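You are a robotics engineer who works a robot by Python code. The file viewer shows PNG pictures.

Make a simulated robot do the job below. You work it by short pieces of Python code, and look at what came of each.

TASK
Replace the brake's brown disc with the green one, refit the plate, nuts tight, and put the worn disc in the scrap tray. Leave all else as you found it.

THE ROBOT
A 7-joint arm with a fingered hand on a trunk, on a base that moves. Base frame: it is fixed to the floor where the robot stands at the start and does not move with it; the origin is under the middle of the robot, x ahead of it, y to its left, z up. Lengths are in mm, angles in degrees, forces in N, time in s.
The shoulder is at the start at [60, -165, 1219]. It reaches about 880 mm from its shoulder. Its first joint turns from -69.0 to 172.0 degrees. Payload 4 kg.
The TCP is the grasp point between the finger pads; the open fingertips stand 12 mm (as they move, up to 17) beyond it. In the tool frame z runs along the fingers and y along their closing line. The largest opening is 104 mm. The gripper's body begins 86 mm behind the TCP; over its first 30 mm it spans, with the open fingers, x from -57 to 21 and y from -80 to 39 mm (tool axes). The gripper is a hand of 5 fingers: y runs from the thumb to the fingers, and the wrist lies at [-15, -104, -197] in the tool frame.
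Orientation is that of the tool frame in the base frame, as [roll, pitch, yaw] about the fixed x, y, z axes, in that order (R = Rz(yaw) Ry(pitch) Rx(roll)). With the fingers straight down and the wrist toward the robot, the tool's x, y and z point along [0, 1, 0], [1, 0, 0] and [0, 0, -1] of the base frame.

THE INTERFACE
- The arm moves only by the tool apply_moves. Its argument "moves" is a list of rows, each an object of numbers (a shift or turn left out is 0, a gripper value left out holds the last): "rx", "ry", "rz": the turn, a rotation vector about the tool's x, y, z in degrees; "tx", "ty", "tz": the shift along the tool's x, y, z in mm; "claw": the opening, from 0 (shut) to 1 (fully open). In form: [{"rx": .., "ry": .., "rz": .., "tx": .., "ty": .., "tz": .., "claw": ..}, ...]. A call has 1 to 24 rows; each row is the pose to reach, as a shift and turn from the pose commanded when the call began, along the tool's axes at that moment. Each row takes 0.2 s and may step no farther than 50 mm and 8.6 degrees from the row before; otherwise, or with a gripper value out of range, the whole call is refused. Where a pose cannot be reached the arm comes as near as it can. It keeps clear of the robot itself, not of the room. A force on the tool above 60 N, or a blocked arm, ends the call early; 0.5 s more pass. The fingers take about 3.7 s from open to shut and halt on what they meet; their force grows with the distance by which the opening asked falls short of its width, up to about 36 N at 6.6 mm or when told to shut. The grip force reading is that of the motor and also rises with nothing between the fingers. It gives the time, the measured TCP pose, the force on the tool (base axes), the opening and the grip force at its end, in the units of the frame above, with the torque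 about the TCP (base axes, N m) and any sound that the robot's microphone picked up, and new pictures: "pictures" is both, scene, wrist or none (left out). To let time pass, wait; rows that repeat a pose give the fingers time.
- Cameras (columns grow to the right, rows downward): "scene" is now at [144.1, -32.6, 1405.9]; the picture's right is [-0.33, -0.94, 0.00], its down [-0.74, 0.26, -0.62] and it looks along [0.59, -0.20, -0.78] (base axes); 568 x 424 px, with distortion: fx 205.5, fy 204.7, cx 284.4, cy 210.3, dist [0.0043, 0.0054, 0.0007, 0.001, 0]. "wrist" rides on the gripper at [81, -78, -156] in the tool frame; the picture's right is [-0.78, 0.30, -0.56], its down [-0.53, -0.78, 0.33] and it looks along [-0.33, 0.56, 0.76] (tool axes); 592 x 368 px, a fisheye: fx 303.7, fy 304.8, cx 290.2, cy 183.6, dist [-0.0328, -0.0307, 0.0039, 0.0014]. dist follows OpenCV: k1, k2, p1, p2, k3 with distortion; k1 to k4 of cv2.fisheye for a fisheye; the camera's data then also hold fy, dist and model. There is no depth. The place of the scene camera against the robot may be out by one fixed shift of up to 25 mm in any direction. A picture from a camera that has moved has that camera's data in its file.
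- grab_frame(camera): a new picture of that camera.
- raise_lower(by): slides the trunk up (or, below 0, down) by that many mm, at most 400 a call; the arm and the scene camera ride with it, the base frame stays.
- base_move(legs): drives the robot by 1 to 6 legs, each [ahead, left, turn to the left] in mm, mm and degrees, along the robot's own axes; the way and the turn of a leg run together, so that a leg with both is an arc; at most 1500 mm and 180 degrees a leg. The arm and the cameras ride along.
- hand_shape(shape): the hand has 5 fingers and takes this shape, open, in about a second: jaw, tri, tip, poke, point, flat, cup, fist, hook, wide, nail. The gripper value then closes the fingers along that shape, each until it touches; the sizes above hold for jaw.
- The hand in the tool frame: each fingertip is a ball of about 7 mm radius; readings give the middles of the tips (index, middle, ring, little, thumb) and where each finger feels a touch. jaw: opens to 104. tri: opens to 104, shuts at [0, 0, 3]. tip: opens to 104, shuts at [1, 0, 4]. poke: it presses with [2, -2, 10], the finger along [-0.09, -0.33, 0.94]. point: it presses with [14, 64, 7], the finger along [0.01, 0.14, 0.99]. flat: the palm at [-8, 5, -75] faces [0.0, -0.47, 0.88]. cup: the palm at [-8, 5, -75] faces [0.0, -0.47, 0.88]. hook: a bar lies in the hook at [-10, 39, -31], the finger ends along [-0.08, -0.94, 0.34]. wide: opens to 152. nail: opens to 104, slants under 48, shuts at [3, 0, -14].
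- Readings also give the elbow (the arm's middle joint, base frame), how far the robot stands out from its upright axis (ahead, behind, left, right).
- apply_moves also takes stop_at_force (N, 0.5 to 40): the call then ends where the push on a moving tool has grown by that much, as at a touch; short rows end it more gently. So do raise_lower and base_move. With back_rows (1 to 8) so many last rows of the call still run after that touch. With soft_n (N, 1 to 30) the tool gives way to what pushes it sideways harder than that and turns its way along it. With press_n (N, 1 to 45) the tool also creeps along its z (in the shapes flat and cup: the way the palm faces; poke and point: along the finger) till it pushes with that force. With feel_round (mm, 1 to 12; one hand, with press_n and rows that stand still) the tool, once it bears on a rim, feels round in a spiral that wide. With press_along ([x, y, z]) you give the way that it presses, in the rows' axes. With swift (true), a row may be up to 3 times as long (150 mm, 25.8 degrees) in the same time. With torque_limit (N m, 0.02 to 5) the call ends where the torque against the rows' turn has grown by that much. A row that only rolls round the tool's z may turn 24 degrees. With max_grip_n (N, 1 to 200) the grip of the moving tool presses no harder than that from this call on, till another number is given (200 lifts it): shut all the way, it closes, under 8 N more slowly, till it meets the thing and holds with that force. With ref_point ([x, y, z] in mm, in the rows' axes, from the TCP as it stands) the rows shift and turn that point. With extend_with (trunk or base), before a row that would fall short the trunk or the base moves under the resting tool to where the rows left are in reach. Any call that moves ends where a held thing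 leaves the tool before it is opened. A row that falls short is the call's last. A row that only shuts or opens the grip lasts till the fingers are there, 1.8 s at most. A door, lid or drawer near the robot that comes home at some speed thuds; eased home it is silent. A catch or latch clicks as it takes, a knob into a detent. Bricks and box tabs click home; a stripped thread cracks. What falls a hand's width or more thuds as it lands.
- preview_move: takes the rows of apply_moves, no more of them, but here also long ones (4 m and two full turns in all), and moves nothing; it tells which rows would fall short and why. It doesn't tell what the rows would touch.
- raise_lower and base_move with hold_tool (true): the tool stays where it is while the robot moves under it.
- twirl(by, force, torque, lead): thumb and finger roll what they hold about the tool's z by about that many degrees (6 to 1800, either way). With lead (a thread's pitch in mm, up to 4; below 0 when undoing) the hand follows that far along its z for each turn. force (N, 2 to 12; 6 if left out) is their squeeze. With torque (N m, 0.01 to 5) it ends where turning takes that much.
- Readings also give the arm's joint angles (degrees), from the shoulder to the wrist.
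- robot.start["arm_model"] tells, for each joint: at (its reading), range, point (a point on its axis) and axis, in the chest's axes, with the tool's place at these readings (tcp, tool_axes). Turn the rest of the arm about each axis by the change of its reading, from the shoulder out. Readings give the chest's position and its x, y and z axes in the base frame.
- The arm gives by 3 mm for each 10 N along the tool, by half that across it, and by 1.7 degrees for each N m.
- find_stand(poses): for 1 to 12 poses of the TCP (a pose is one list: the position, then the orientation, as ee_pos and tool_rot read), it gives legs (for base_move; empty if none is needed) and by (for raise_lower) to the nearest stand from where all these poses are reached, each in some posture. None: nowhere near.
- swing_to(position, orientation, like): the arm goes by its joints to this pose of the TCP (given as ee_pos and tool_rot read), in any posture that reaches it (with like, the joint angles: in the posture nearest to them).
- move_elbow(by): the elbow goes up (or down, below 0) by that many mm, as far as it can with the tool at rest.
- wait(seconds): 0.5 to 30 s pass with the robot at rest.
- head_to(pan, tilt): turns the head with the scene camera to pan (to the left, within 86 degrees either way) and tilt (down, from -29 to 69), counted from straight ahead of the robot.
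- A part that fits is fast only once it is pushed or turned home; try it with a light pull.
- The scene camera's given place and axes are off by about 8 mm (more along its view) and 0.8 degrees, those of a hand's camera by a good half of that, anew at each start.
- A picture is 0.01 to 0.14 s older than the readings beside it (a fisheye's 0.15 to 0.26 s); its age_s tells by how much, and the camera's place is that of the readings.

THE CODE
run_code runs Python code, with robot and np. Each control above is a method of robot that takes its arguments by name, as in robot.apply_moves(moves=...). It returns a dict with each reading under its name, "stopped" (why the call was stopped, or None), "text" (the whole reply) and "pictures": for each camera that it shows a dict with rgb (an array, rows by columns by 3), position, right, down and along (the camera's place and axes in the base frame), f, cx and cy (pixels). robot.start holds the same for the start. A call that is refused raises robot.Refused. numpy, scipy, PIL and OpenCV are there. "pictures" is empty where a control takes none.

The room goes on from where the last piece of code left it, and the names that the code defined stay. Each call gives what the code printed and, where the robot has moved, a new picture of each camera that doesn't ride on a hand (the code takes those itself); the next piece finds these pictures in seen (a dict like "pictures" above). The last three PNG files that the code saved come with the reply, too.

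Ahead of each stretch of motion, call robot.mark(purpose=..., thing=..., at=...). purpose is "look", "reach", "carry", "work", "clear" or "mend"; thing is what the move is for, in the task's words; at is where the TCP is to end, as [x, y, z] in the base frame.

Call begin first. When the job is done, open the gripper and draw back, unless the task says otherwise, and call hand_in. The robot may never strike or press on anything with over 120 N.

Request:
begin()

```text
The code runs in /workdir/runs/start0.
time_s: 0.0
ee_pos: [260.5, 173.6, 1265.3]
tool_rot: [-179.8, -0.1, 90.0]
contact_force: [0.3, -0.4, 0.8]
wrist_torque: [-0.01, 0.01, 0.05]
opening: 103.8
grasp_force: 0.1
shape: jaw
fingertips: [[5.6, 58.1, 2.8], [-11.5, 58.9, 4.6], [-26.7, 59.6, 0.4], [-43.0, 56.1, -18.9], [0.4, -59.9, 1.0]]
joint angles: [145.9, -0.1, -79.7, 108.9, -68.8, 93.1, -68.7]
elbow: [248.1, -142.7, 1502.6]
trunk travel left (down, up): [-714.0, 196.0]
robot x, y, heading: [-2.8, 2.9, -0.2]
stands out: [337.0, 240.0, 240.0, 240.0]
chest position: [2.4, -0.7, 1218.8]
chest axes: [[1.0, 0.0, -0.0014], [0.0, 1.0, 0.0005], [0.0014, -0.0005, 1.0]]
head pan, tilt: [-19.1, 51.6]
at 0 s; pictures: scene
```

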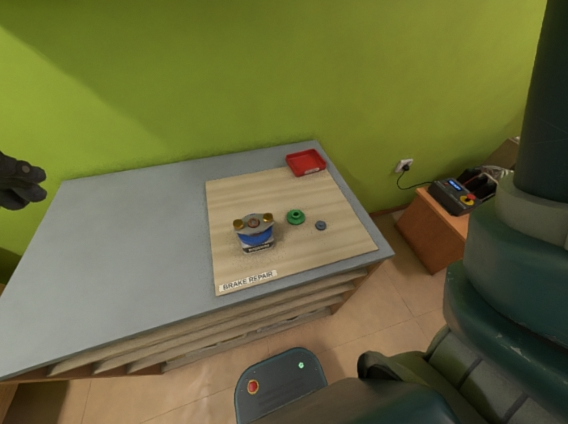

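```python
from PIL import Image
import cv2
print(robot.start.keys())
for k,v in robot.start.items():
    if k not in('pictures','text'): print(k,v)
p=robot.start['pictures']['scene']
print({k:v for k,v in p.items() if k!='rgb'})
im=Image.fromarray(p['rgb']).crop((195,135,395,305)).resize((1200,1020),Image.BICUBIC); im.save('a.png')
w=robot.grab_frame(camera='wrist')
print(w.keys())
pw=w['pictures']['wrist']; print({k:v for k,v in pw.items() if k!='rgb'})
Image.fromarray(pw['rgb']).save('b.png')
```

```text
dict_keys(['stopped', 'text', 'time_s', 'ee_pos', 'tool_rot', 'contact_force', 'wrist_torque', 'opening', 'grasp_force', 'shape', 'fingertips', 'joint angles', 'elbow', 'trunk travel left (down, up)', 'robot x, y, heading', 'stands out', 'chest position', 'chest axes', 'head pan, tilt', 'pictures', 'arm_model'])
stopped None
time_s 0.0
ee_pos [260.5, 173.6, 1265.3]
tool_rot [-179.8, -0.1, 90.0]
contact_force [0.3, -0.4, 0.8]
wrist_torque [-0.01, 0.01, 0.05]
opening 103.8
grasp_force 0.1
shape jaw
fingertips [[5.6, 58.1, 2.8], [-11.5, 58.9, 4.6], [-26.7, 59.6, 0.4], [-43.0, 56.1, -18.9], [0.4, -59.9, 1.0]]
joint angles [145.9, -0.1, -79.7, 108.9, -68.8, 93.1, -68.7]
elbow [248.1, -142.7, 1502.6]
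trunk travel left (down, up) [-714.0, 196.0]
robot x, y, heading [-2.8, 2.9, -0.2]
stands out [337.0, 240.0, 240.0, 240.0]
chest position [2.4, -0.7, 1218.8]
chest axes [[1.0, 0.0, -0.0014], [0.0, 1.0, 0.0005], [0.0014, -0.0005, 1.0]]
head pan, tilt [-19.1, 51.6]
arm_model {'at': [145.89, -0.14, -79.74, 108.89, -68.85, 93.09, -68.68], 'range': [[-66.0, 170.0], [-23.0, 147.0], [-147.0, 147.0], [2.0, 144.0], [-164.0, 164.0], [-115.0, 115.0], [-172.0, 172.0]], 'point': [[58.3, -94.4, 0.0], [58.3, -164.4, 0.1], [115.4, -164.1, 84.6], [245.6, -143.8, 283.8], [222.2, -42.1, 282.0], [152.1, 160.3, 243.7], [185.3, 160.3, 199.8]], 'axis': [[0.0, -1.0, 0.0005], [0.8288, -0.0003, -0.5596], [0.5596, 0.0028, 0.8288], [-0.8153, -0.1779, 0.5511], [-0.3221, 0.9301, -0.1763], [-0.743, -0.3638, -0.5618], [0.6032, -0.0003, -0.7976]], 'slides': [False, False, False, False, False, False, False], 'tcp': [256.9, 175.2, 46.6], 'tool_axes': [[0.0, 1.0, -0.0004], [1.0, 0.0, 0.0017], [0.0017, -0.0004, -1.0]]}
{'position': array([ 144.1,  -32.6, 1405.9]), 'right': array([-0.327, -0.945,  0.   ]), 'down': array([-0.7413,  0.2565, -0.6203]), 'along': array([ 0.5862, -0.2028, -0.7844]), 'f': 205.5, 'cx': 284.4, 'cy': 210.3, 'fy': 204.7, 'dist': array([0.0043, 0.0054, 0.0007, 0.001 , 0.    ]), 'model': 'radial', 'age_s': 0.028}
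dict_keys(['stopped', 'text', 'taken', 'pictures'])
{'position': array([ 183.2,  256.4, 1421.4]), 'right': array([ 0.2977, -0.7757,  0.5563]), 'down': array([-0.7764, -0.5359, -0.3317]), 'along': array([ 0.5555, -0.3332, -0.7618]), 'f': 303.7, 'cx': 290.2, 'cy': 183.6, 'fy': 304.8, 'dist': array([-0.0328, -0.0307,  0.0039,  0.0014]), 'model': 'fisheye', 'age_s': 0.242}
at 0 s; pictures: a.png, b.png
```

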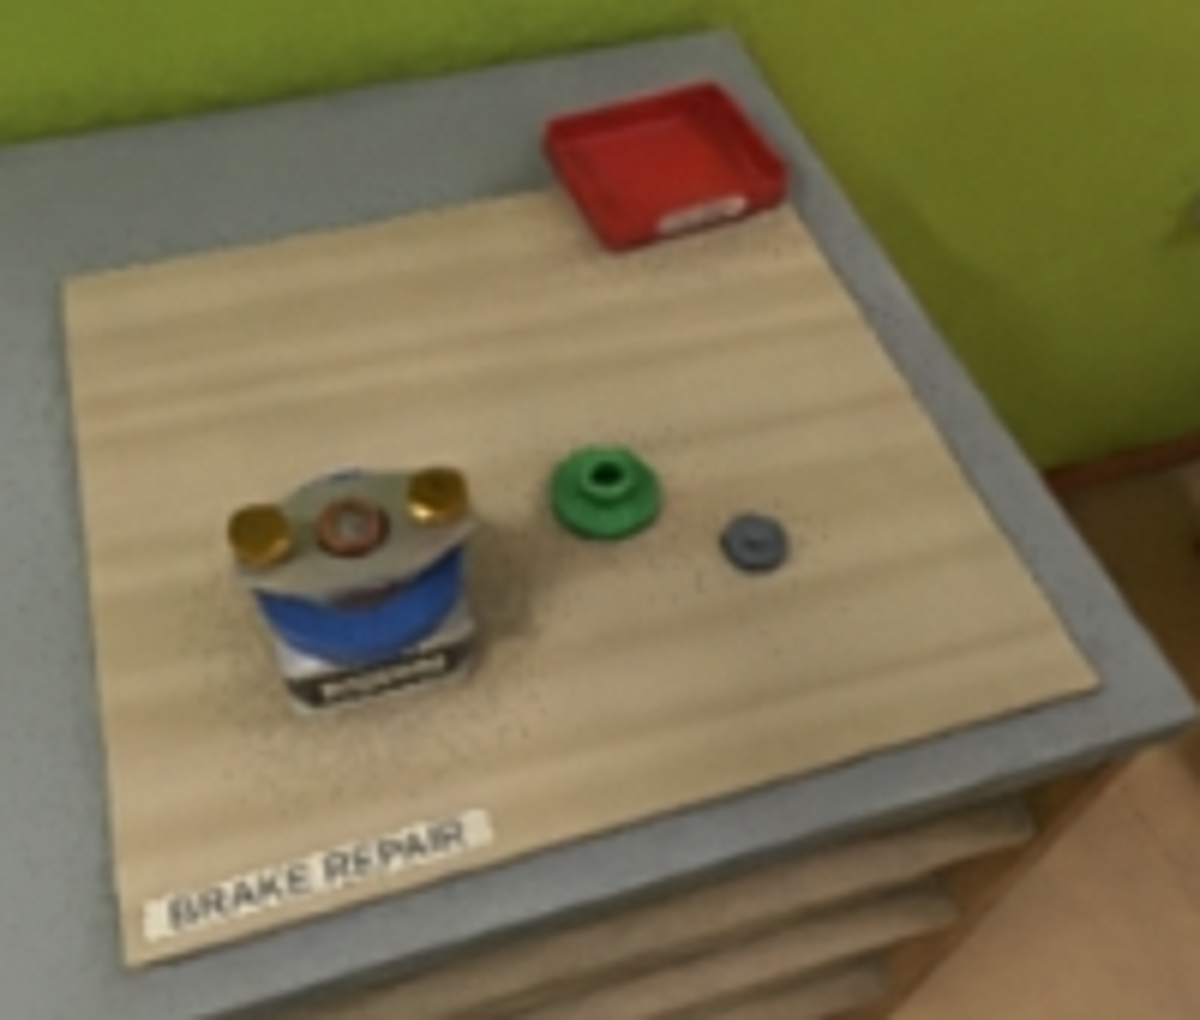

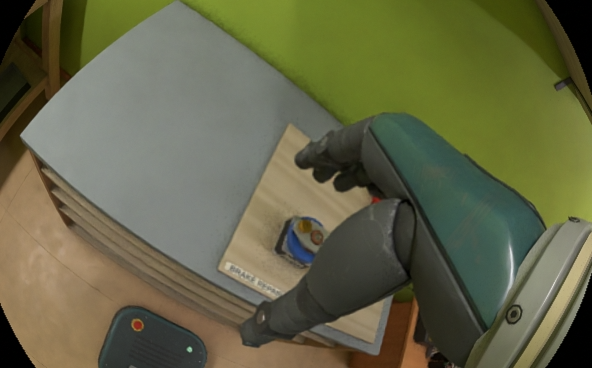

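```python
from scipy.spatial.transform import Rotation as Rot
from PIL import ImageDraw
def Kof(p): return np.array([[p['f'],0,p['cx']],[0,p['fy'],p['cy']],[0,0,1.]])
def Rc(p): return np.array([p['right'],p['down'],p['along']]).T
def ray(p,uv):
    a=np.array(uv,float).reshape(1,1,2)
    if p['model']=='fisheye': n=cv2.fisheye.undistortPoints(a,Kof(p),np.array(p['dist']))
    else: n=cv2.undistortPoints(a,Kof(p),np.array(p['dist']))
    d=Rc(p)@np.array([*n.ravel(),1.]); return d/np.linalg.norm(d)
def proj(p,X):
    X=np.atleast_2d(np.array(X,float)); c=((X-p['position'])@Rc(p)).reshape(-1,1,3)
    if p['model']=='fisheye': u,_=cv2.fisheye.projectPoints(c,np.zeros(3),np.zeros(3),Kof(p),np.array(p['dist']))
    else: u,_=cv2.projectPoints(c,np.zeros(3),np.zeros(3),Kof(p),np.array(p['dist']))
    return u.reshape(-1,2)
def onz(p,uv,z):
    d=ray(p,uv); return p['position']+d*(z-p['position'][2])/d[2]
def tri(*obs):
    A=np.zeros((3,3));b=np.zeros(3)
    for p,uv in obs:
        d=ray(p,uv);M=np.eye(3)-np.outer(d,d);A+=M;b+=M@p['position']
    X=np.linalg.solve(A,b)
    return X.round(1),[round(float(np.linalg.norm(np.cross(ray(p,uv),X-p['position']))),1) for p,uv in obs]
def shot(cam,n=6):
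    ps=[robot.grab_frame(camera=cam)['pictures'][cam] for i in range(n)]
    p=dict(ps[-1]); p['rgb']=np.mean([q['rgb'].astype(float) for q in ps],0).round().astype(np.uint8); return p
def crop(p,box,s,name,pts=None,grid=10,gam=1.0):
    x0,y0,x1,y1=[int(v) for v in box]
    rgb=p['rgb'] if gam==1 else (255*(p['rgb']/255.)**gam).astype(np.uint8)
    im=Image.fromarray(rgb).crop((x0,y0,x1,y1)).resize(((x1-x0)*s,(y1-y0)*s),Image.BICUBIC)
    d=ImageDraw.Draw(im)
    if grid:
        for x in range((x0//grid+1)*grid,x1,grid):
            X=(x-x0+.5)*s; d.line([X,0,X,8],fill='white'); d.text((X-8,9),str(x),fill='white')
        for y in range((y0//grid+1)*grid,y1,grid):
            Y=(y-y0+.5)*s; d.line([0,Y,8,Y],fill='white'); d.text((10,Y-5),str(y),fill='white')
    if pts is not None:
        for u in np.atleast_2d(pts):
            X=(u[0]-x0+.5)*s;Y=(u[1]-y0+.5)*s; d.ellipse([X-1.5,Y-1.5,X+1.5,Y+1.5],fill=(255,0,255))
    im.save(name)
def un(box,s,X,Y): return (box[0]+X/s-.5,box[1]+Y/s-.5)
S0=shot('scene',10);W0=shot('wrist',10)
crop(S0,(220,195,340,265),10,'a.png'); crop(W0,(205,190,345,310),8,'b.png')
```

```text
at 0 s; pictures: a.png, b.png
```

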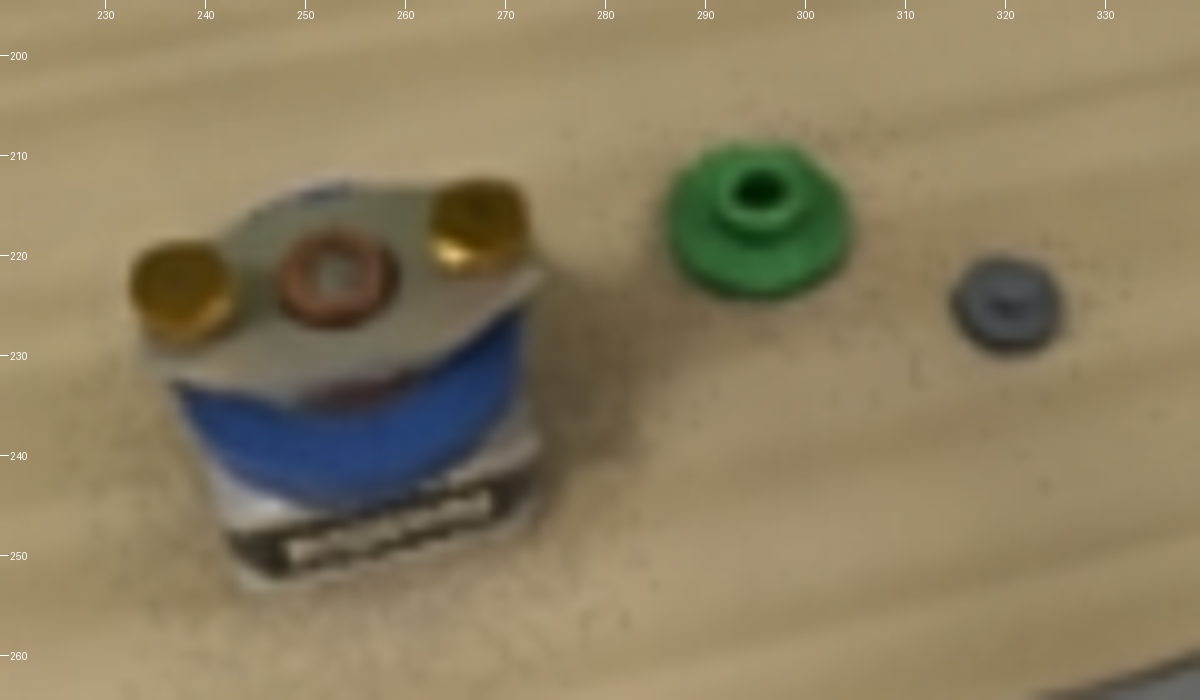

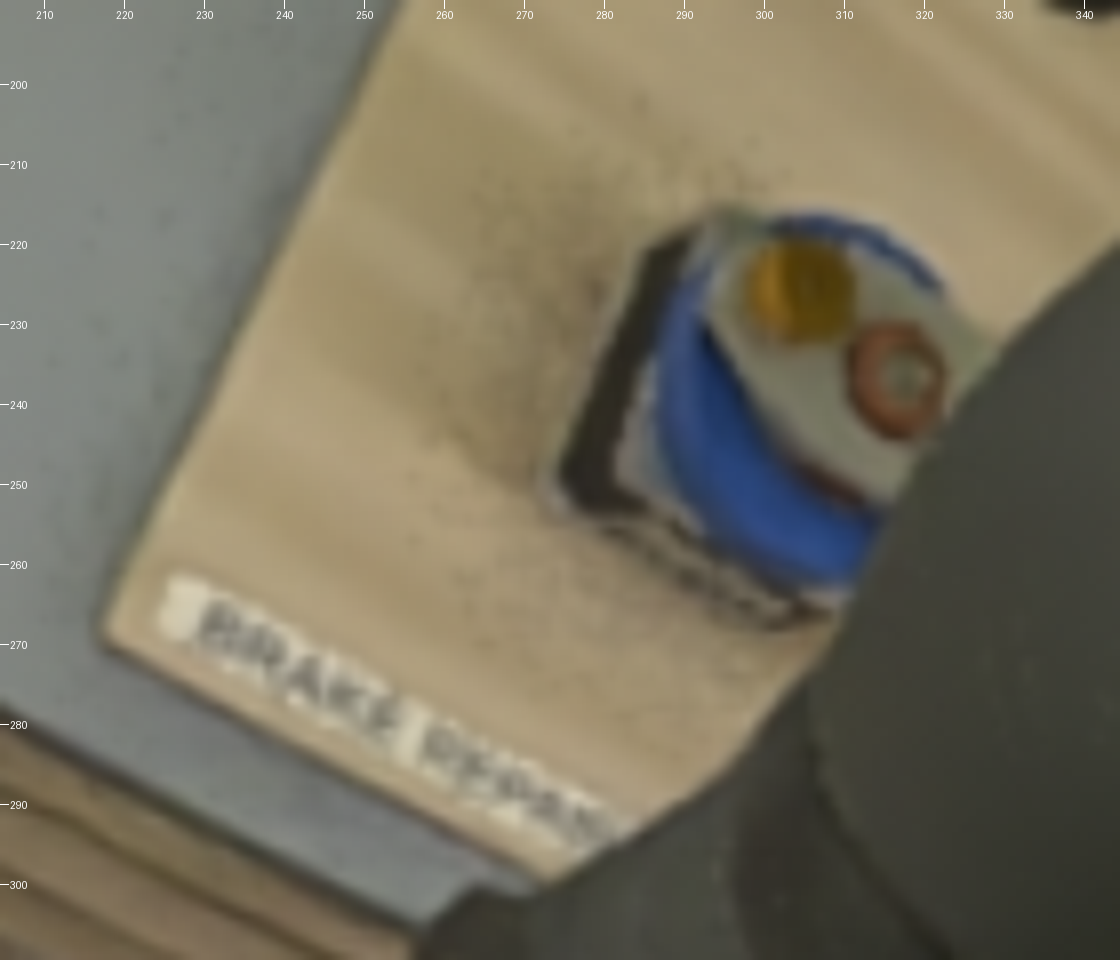

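```python
print('board near-left',tri((S0,(215.6,295.3)),(W0,(217.3,269))))
print('board far-left',tri((S0,(205,181.3)),(W0,(290,123))))
print('board near-right',tri((S0,(377.8,248.6)),(W0,(375.5,343))))
print('nutL',tri((S0,(237.5,222.6)),(W0,(306,225.3))))
print('shaft',tri((S0,(253,221.8)),(W0,(317.7,236.2))))
print('table far-left',tri((S0,(62,180)),(W0,(177,1))))
```

```text
board near-left (array([337.2,  85.5, 854.9]), [11.9, 11.9])
board far-left (array([779.8,  68.3, 852. ]), [9.7, 9.7])
board near-right (array([ 310.5, -363.5,  892.1]), [4.6, 4.6])
nutL (array([470.1, -15.5, 956.9]), [8.8, 8.8])
shaft (array([467.8, -55.5, 946.9]), [7.7, 7.7])
table far-left (array([951.4, 577.7, 849.9]), [18.6, 18.6])
at 0 s; pictures: none, as the robot has not moved
```

```python
last=robot.start
def Rof(r): return Rot.from_euler('xyz',r['tool_rot'],degrees=True).as_matrix()
def Rdown(yaw=0): return Rot.from_euler('xyz',[180,0,90+yaw],degrees=True).as_matrix()
KEYS=['stopped','time_s','ee_pos','tool_rot','contact_force','wrist_torque','opening','grasp_force']
def upd(r,show=True):
    global last
    last=r
    if show: print(r['text'])
    return r
def rel(P,R,P0=None,R0=None):
    P0=np.array(last['ee_pos']) if P0 is None else P0; R0=Rof(last) if R0 is None else R0
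    t=R0.T@(np.array(P,float)-P0); rv=Rot.from_matrix(R0.T@R).as_rotvec(degrees=True)
    return dict(tx=float(t[0]),ty=float(t[1]),tz=float(t[2]),rx=float(rv[0]),ry=float(rv[1]),rz=float(rv[2]))
for n,uv in dict(green=(295.3,217.5),grey=(320.2,225),tray=(306,164)).items(): print(n,onz(S0,uv,862))
poses=[[470,-15,950,180,0,90],[470,-95,950,180,0,90],[510,-195,870,180,0,90],[715,-310,890,180,0,90],[390,-200,865,180,0,90],[470,150,860,180,0,90]]
print(robot.find_stand(poses=poses))
for q in poses: print(q,robot.preview_move(moves=[rel(q[:3],Rdown())])['text'])
```

```text
green [ 510.28724692 -197.13825671  862.        ]
grey [ 456.49921497 -261.5319338   862.        ]
tray [ 751.69783799 -336.65606565  862.        ]
{'stopped': None, 'text': 'legs: [[0.0, 0.0, 15.0]]\nby: 0.0', 'legs': [[0.0, 0.0, 15.0]], 'by': 0.0, 'pictures': {}}
[470, -15, 950, 180, 0, 90] every row is in reach
fingertips at the last pose, as now bent (base frame): [[528.0, -9.0, 948.0], [529.0, -26.0, 947.0], [529.0, -43.0, 951.0], [527.0, -58.0, 970.0], [411.0, -15.0, 949.0]]
[470, -95, 950, 180, 0, 90] every row is in reach
fingertips at the last pose, as now bent (base frame): [[528.0, -88.0, 948.0], [529.0, -105.0, 947.0], [529.0, -122.0, 951.0], [527.0, -137.0, 970.0], [411.0, -94.0, 949.0]]
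[510, -195, 870, 180, 0, 90] every row is in reach
fingertips at the last pose, as now bent (base frame): [[568.0, -189.0, 868.0], [569.0, -206.0, 867.0], [569.0, -223.0, 871.0], [567.0, -238.0, 890.0], [451.0, -195.0, 869.0]]
[715, -310, 890, 180, 0, 90] every row is in reach
fingertips at the last pose, as now bent (base frame): [[773.0, -304.0, 889.0], [774.0, -321.0, 888.0], [774.0, -338.0, 892.0], [772.0, -353.0, 911.0], [656.0, -310.0, 890.0]]
[390, -200, 865, 180, 0, 90] would fall short: row 1 (row 1: joint 4 at its end (1 is at the shoulder); short by 334.0 mm and 0.0 degrees; another posture of the arm reaches the last pose; with extend_with the robot looks for a place from which the rows are in reach)
fingertips at the last pose, as now bent (base frame): [[448.0, -194.0, 863.0], [449.0, -211.0, 862.0], [449.0, -228.0, 866.0], [447.0, -243.0, 885.0], [331.0, -200.0, 864.0]]
[470, 150, 860, 180, 0, 90] every row is in reach
fingertips at the last pose, as now bent (base frame): [[528.0, 156.0, 858.0], [529.0, 139.0, 857.0], [529.0, 122.0, 861.0], [527.0, 107.0, 880.0], [411.0, 150.0, 858.0]]
at 0 s; pictures: scene
```

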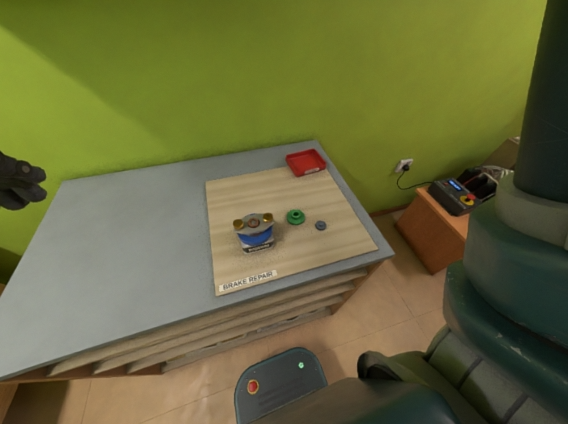

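```python
from scipy.spatial.transform import Slerp
cmdP=np.array(last['ee_pos']);cmdR=Rof(last)
def path_pts(way,rad=25):
    # polyline with rounded corners
    way=[np.array(w,float) for w in way]; out=[way[0]]
    for i in range(1,len(way)-1):
        a,b,c=way[i-1:i+2]; la,lc=np.linalg.norm(a-b),np.linalg.norm(c-b); r=min(rad,la/2,lc/2)
        p0=b+(a-b)/la*r;p2=b+(c-b)/lc*r
        for t in np.linspace(0,1,9): out.append((1-t)**2*p0+2*t*(1-t)*b+t*t*p2)
    out.append(way[-1]); return np.array(out)
def plan(way,R=None,claw=None,step=35,rad=25,nmin=2,ease=True):
    P0,R0=cmdP,cmdR; R=R0 if R is None else R
    pts=path_pts([P0]+list(way),rad); s=np.r_[0,np.cumsum(np.linalg.norm(np.diff(pts,axis=0),axis=1))]
    ang=np.degrees(Rot.from_matrix(R0.T@R).magnitude()); k=1.3 if ease else 1
    n=int(min(24,max(nmin,np.ceil(k*s[-1]/step),np.ceil(k*ang/7))))
    t=np.arange(1,n+1)/n; u=(0.5*t+0.5*(1-np.cos(np.pi*t))/2) if ease else t
    sl=Slerp([0,1],Rot.from_matrix([R0,R])); rows=[]
    for ui in np.clip(u,0,1):
        P=np.array([np.interp(ui*s[-1],s,pts[:,j]) for j in range(3)]) if s[-1]>1e-6 else P0
        row=rel(P,sl(ui).as_matrix(),P0,R0)
        if claw is not None: row['claw']=float(claw)
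        rows.append(row)
    return rows,pts[-1],R
def brief(r):
    print({k:r[k] for k in r if k not in('text','pictures','elbow','trunk travel left (down, up)','robot x, y, heading','stands out','chest position','chest axes','head pan, tilt')})
def go(*way,R=None,claw=None,step=35,rad=25,nmin=2,ease=True,hold=0,full=False,**kw):
    global cmdP,cmdR
    rows,P,R=plan(way,R,claw,step,rad,nmin,ease)
    rows=rows+[rows[-1]]*hold
    pv=robot.preview_move(moves=rows)['text']
    if not pv.startswith('every row'): print('NOT MOVED',pv); raise RuntimeError('unreachable')
    r=upd(robot.apply_moves(moves=rows,**kw),full)
    if not full: brief(r)
    if r['stopped'] or 'press_n' in kw or 'soft_n' in kw: cmdP=np.array(r['ee_pos']);cmdR=Rof(r)
    else: cmdP,cmdR=P,R
    return r
robot.mark(purpose='reach',thing='left nut',at=[470,-15,950])
upd(robot.hand_shape(shape='tip'))
go([410,45,1090],R=Rdown(),claw=0.55,full=True)
W1=shot('wrist');W1['r']=last
crop(W1,(0,0,592,368),2,'a.png',grid=50)
```

```text
time_s: 0.9
ee_pos: [260.7, 173.3, 1265.3]
tool_rot: [-179.8, -0.2, 90.0]
contact_force: [0.6, -0.1, 0.8]
wrist_torque: [-0.02, 0.0, 0.03]
opening: 103.0
grasp_force: 0.0
shape: tip
fingertips: [[2.2, 57.6, 2.9], [-9.1, -4.1, -42.0], [-25.0, -8.0, -49.7], [-35.9, -8.8, -54.9], [0.4, -59.9, 1.0]]
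joint angles: [145.8, -0.1, -79.8, 108.9, -68.9, 93.1, -68.7]
elbow: [247.5, -146.1, 1501.3]
trunk travel left (down, up): [-714.0, 196.0]
robot x, y, heading: [-2.8, 2.9, -0.2]
stands out: [328.0, 240.0, 240.0, 240.0]
chest position: [2.3, -0.7, 1218.8]
chest axes: [[1.0, 0.0, -0.0013], [0.0, 1.0, 0.0005], [0.0013, -0.0005, 1.0]]
head pan, tilt: [-19.1, 51.6]
time_s: 4.0
ee_pos: [409.4, 45.8, 1090.6]
tool_rot: [179.8, 0.1, 90.0]
contact_force: [-1.1, -0.2, 0.3]
wrist_torque: [0.01, 0.0, 0.03]
opening: 55.1
grasp_force: 0.0
shape: tip
fingertips: [[0.1, 36.0, 3.7], [-8.8, -4.0, -47.4], [-25.0, -6.9, -54.9], [-36.7, -7.6, -62.4], [-0.2, -36.5, 3.0]]
joint angles: [125.1, 20.6, -107.0, 129.4, -103.1, 77.7, -69.6]
elbow: [329.6, -266.3, 1402.8]
joints allow a turn about the tool's z of: [290.0, -70.0]
trunk travel left (down, up): [-714.0, 196.0]
robot x, y, heading: [-2.8, 2.9, -0.2]
stands out: [465.0, 240.0, 240.0, 339.0]
chest position: [2.1, -2.2, 1219.3]
chest axes: [[1.0, 0.0, -0.0022], [0.0, 1.0, 0.0015], [0.0022, -0.0015, 1.0]]
head pan, tilt: [-19.1, 51.6]
at 4 s; pictures: scene, a.png
```

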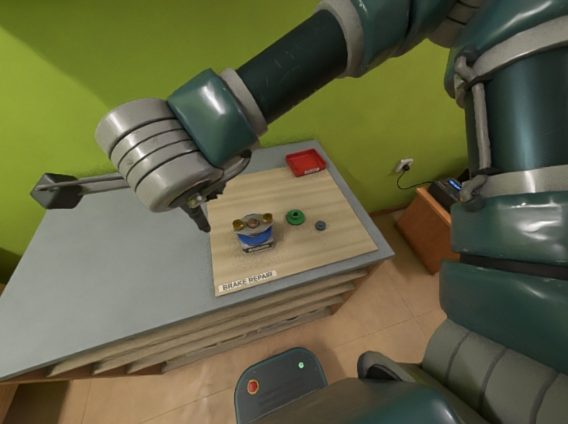

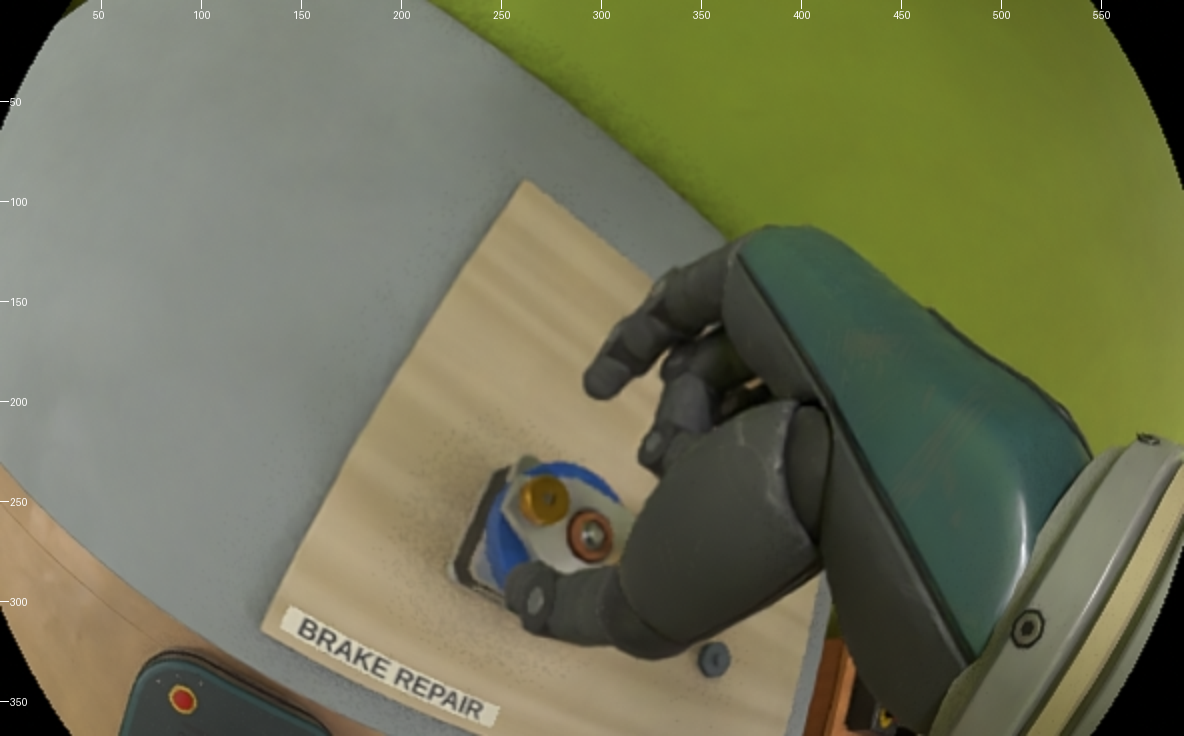

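```python
def tips(r): return np.array(r['ee_pos'])+np.array(r['fingertips'])@Rof(r).T
crop(W1,(215,170,345,325),7,'a.png',pts=proj(W1,tips(last)))
print(W1['position'])
crop(W1,(250,225,320,290),14,'b.png')
print('board near-left',tri((W1,(130.5,314)),(W0,(217.3,269))),tri((W1,(130.5,314)),(S0,(215.6,295.3))))
print('board far-left',tri((W1,(262,88.5)),(W0,(290,123))),tri((W1,(262,88.5)),(S0,(205,181.3))))
print('nutL',tri((W1,(274.3,249.3)),(W0,(306,225.3))),tri((W1,(274.3,249.3)),(S0,(237.5,222.6))))
print('shaft',tri((W1,(296,267)),(W0,(317.7,236.2))),tri((W1,(296,267)),(S0,(253,221.8))))
```

```text
[ 329.8  127.6 1246.2]
board near-left (array([319.6,  95.4, 876.8]), [0.4, 0.4]) (array([327.5,  86. , 892.5]), [13.0, 13.0])
board far-left (array([730.4,  83.8, 886.5]), [0.4, 0.4]) (array([818.8,  73.7, 819.1]), [9.4, 9.4])
nutL (array([444. ,   3.5, 983.3]), [1.0, 1.0]) (array([461. , -12.7, 967.2]), [11.0, 11.0])
shaft (array([438.3, -28.4, 982.7]), [0.4, 0.4]) (array([458.8, -52.1, 956.3]), [10.3, 10.3])
at 4 s; pictures: a.png, b.png
```

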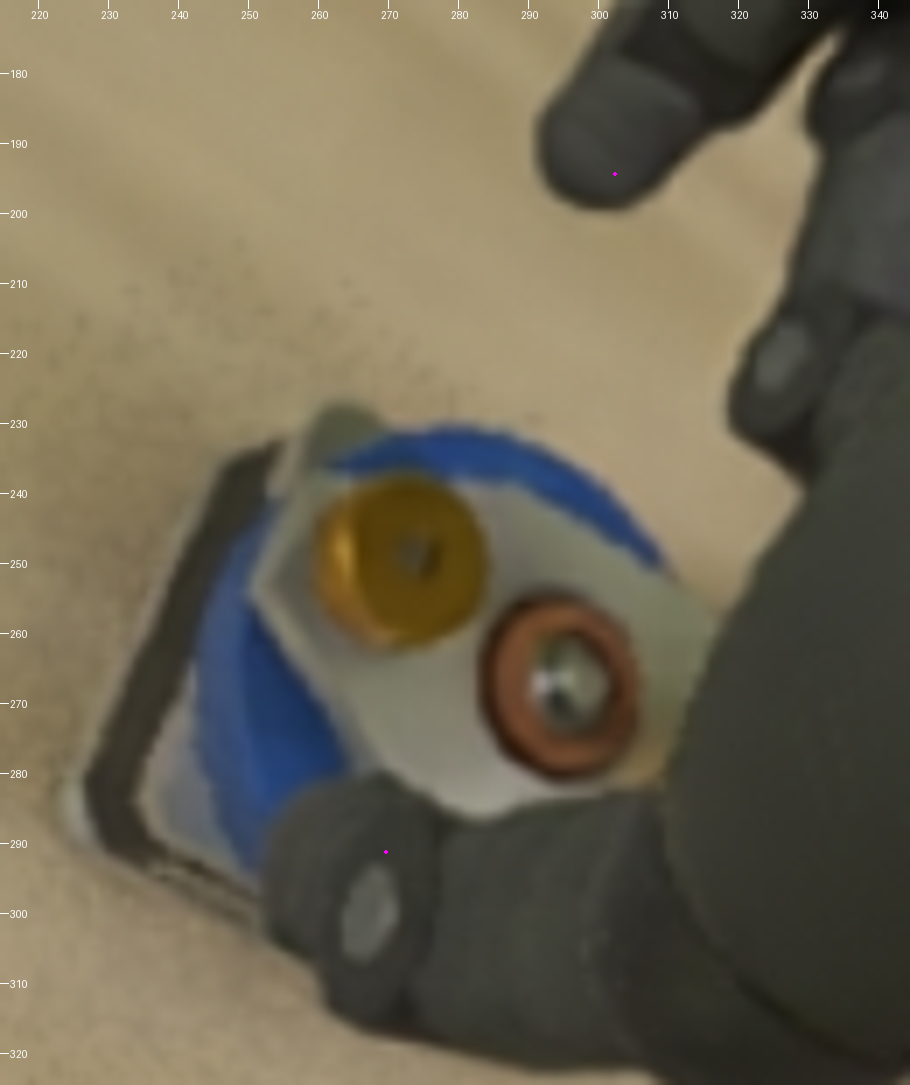

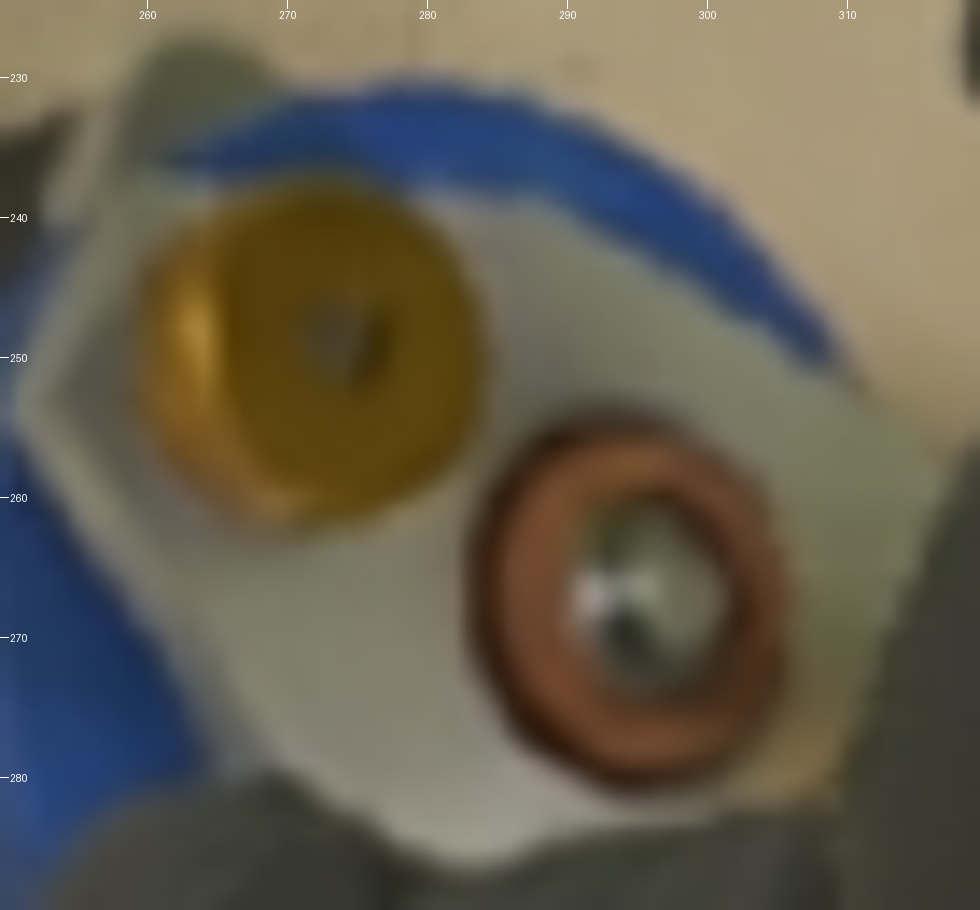

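```python
W0['r']=robot.start
S1=shot('scene');S1['r']=last
robot.mark(purpose='reach',thing='left nut',at=[446,1,976])
go([446,1,1028],claw=0.45)
W2=shot('wrist');W2['r']=last
S2=shot('scene');S2['r']=last
crop(W2,(0,0,592,368),2,'a.png',grid=50)
crop(W2,(200,180,340,325),7,'b.png',pts=proj(W2,tips(last)))
crop(S2,(190,170,300,270),9,'c.png',pts=proj(S2,tips(last)))
for W in (W0,W1,W2):
    R=Rof(W['r']);print(R.T@(W['position']-W['r']['ee_pos']),R.T@W['along'],R.T@W['right'],W['along'],W['right'])
```

```text
{'stopped': None, 'time_s': 5.3, 'ee_pos': [444.6, 2.7, 1027.1], 'tool_rot': [179.9, 0.1, 90.1], 'contact_force': [-0.4, 0.2, 0.3], 'wrist_torque': [-0.01, 0.01, -0.01], 'opening': 44.3, 'grasp_force': 0.2, 'shape': 'tip', 'fingertips': [[-0.1, 29.9, 3.8], [-8.8, -4.0, -47.4], [-25.0, -6.9, -54.9], [-36.2, -7.9, -62.7], [0.1, -30.6, 3.1]], 'joint angles': [118.7, 26.5, -117.1, 129.6, -116.8, 72.1, -70.9], "joints allow a turn about the tool's z of": [290.0, -60.0]}
[  83.07231965  -77.84391447 -155.68447157] [-0.33452908  0.55815376  0.7592736 ] [-0.77472789  0.29575161 -0.55868877] [ 0.5555 -0.3332 -0.7618] [ 0.2977 -0.7757  0.5563]
[  81.52830232  -79.05587216 -156.01943788] [-0.33277514  0.55644586  0.76132896] [-0.77727271  0.29514126 -0.5556174 ] [ 0.5591 -0.3341 -0.7588] [ 0.2932 -0.7763  0.558 ]
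[  80.66152366  -76.58587671 -156.47492479] [-0.33284782  0.55658981  0.76125468] [-0.77688797  0.29571695 -0.55592965] [ 0.5585 -0.3332 -0.7597] [ 0.2961 -0.7754  0.5578]
at 5 s; pictures: scene, a.png, b.png, c.png
```

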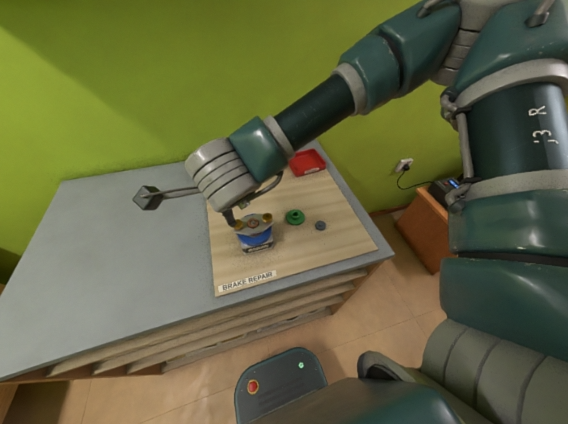

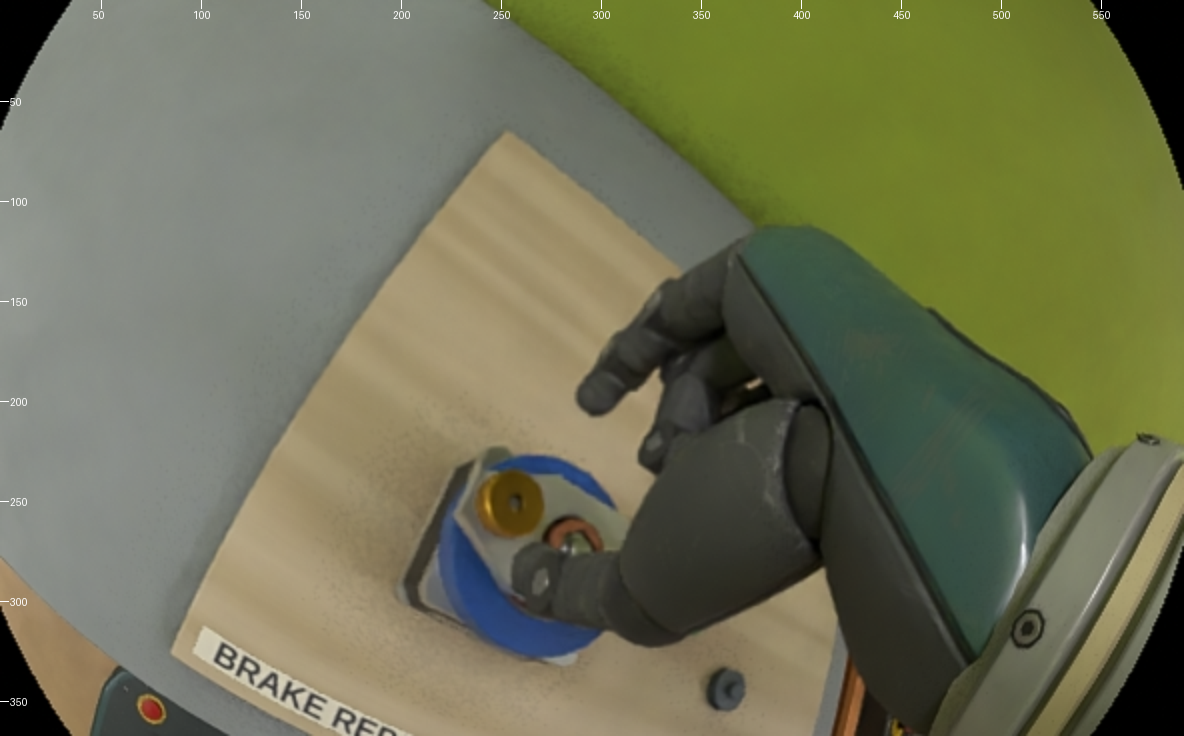

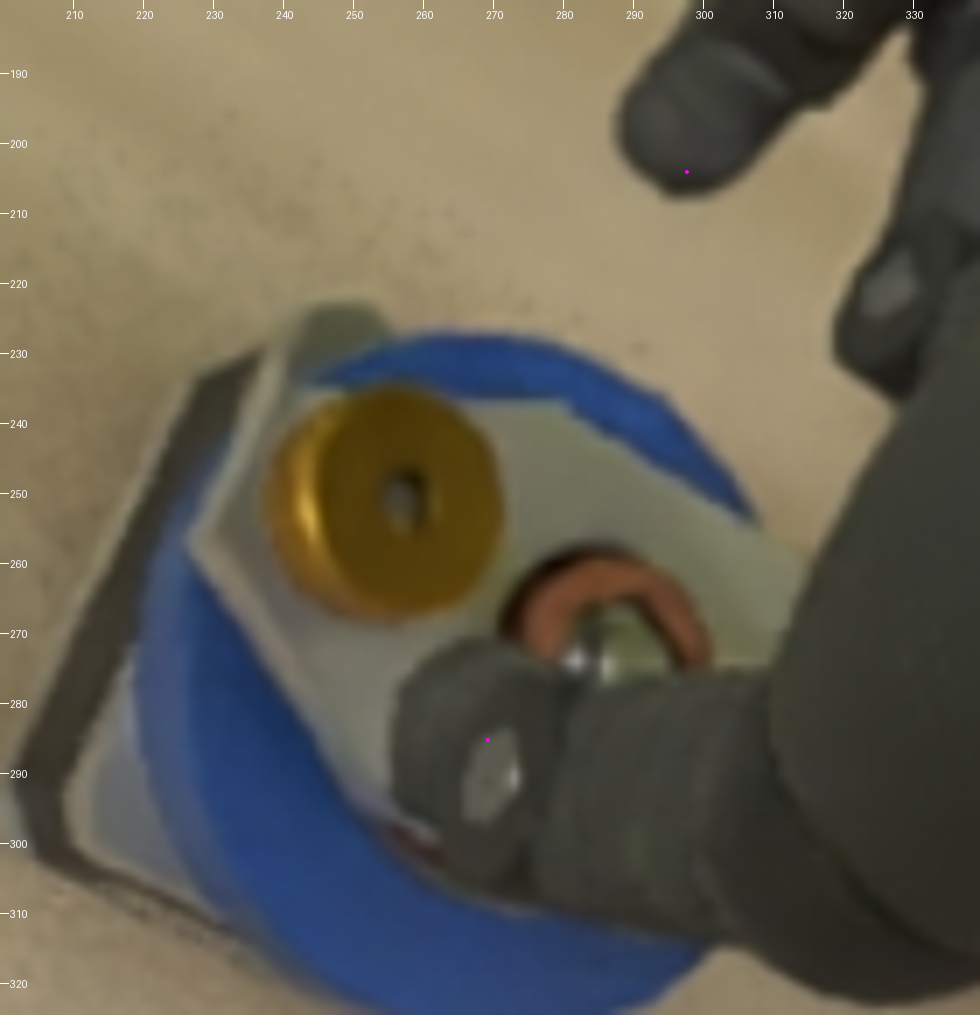

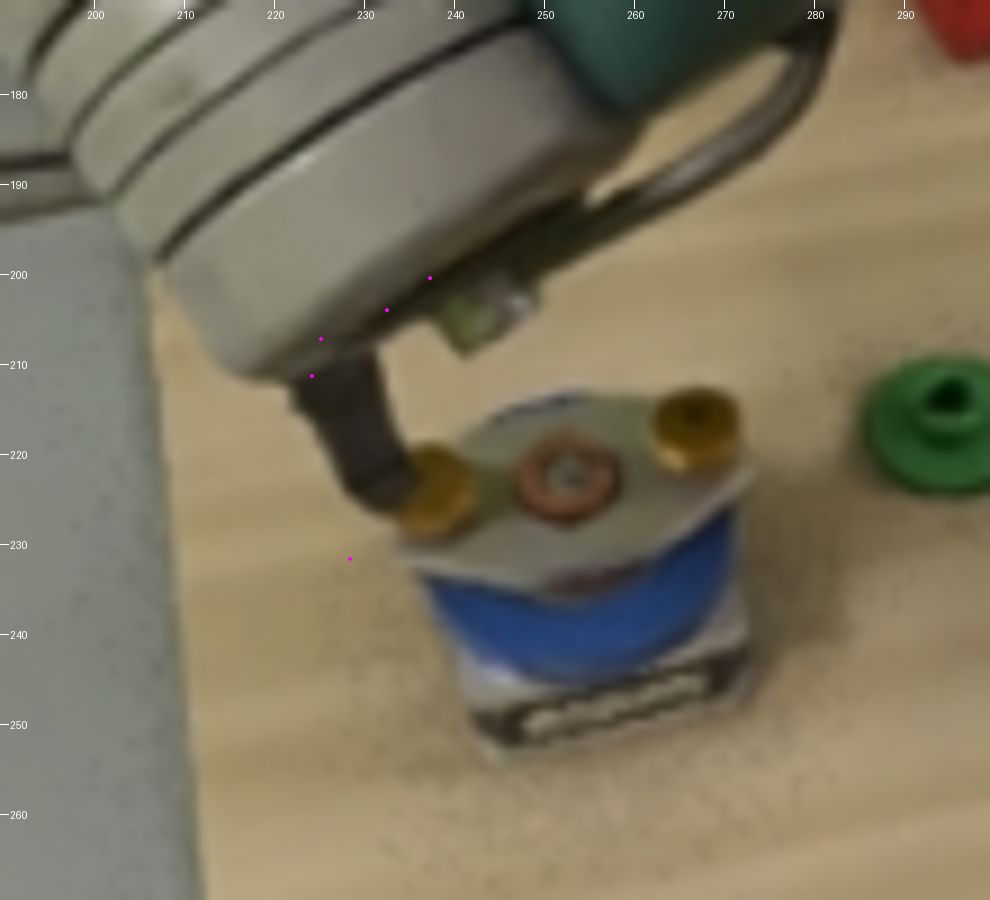

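```python
def sheet(items,name,half=12,s=12,cols=4):
    ims=[]
    for p,uv in items:
        x0,y0=int(round(uv[0]))-half,int(round(uv[1]))-half
        crop(p,(x0,y0,x0+2*half+1,y0+2*half+1),s,'/tmp/t.png',pts=[uv],grid=5); ims.append(Image.open('/tmp/t.png').copy())
    w=ims[0].size[0]; rows=(len(ims)+cols-1)//cols
    out=Image.new('RGB',(cols*(w+4),rows*(w+4)))
    for i,im in enumerate(ims): out.paste(im,((i%cols)*(w+4),(i//cols)*(w+4)))
    out.save(name)
V=dict(S0=S0,W0=W0,W1=W1,W2=W2,S1=S1,S2=S2)
OBS={'bnl':dict(S0=(215.6,295.3),W0=(217.3,269),W1=(130.5,314),W2=(85.5,325.5)),
'bfl':dict(S0=(205,181.3),W0=(290,123),W1=(262,88.5),W2=(253,64.5)),
'lab':dict(S0=(218.5,285),W0=(226,261),W1=(144.5,302),W2=(101.5,312)),
'nutL':dict(S0=(237.5,222.6),W0=(306,225.3),W1=(274.5,249.3),W2=(257.8,250.5)),
'pc':dict(S0=(233.5,231),W0=(292,228),W1=(250,254),W2=(226,257)),
'grey':dict(S0=(320.3,223.5),W1=(357,329),W2=(365,343.5))}
it=[(V[v],uv) for k in OBS for v,uv in OBS[k].items()]
sheet(it[:12],'a.png');sheet(it[12:]+[(S1,(205,228))],'b.png')
```

```text
at 5 s; pictures: a.png, t.png, b.png
```

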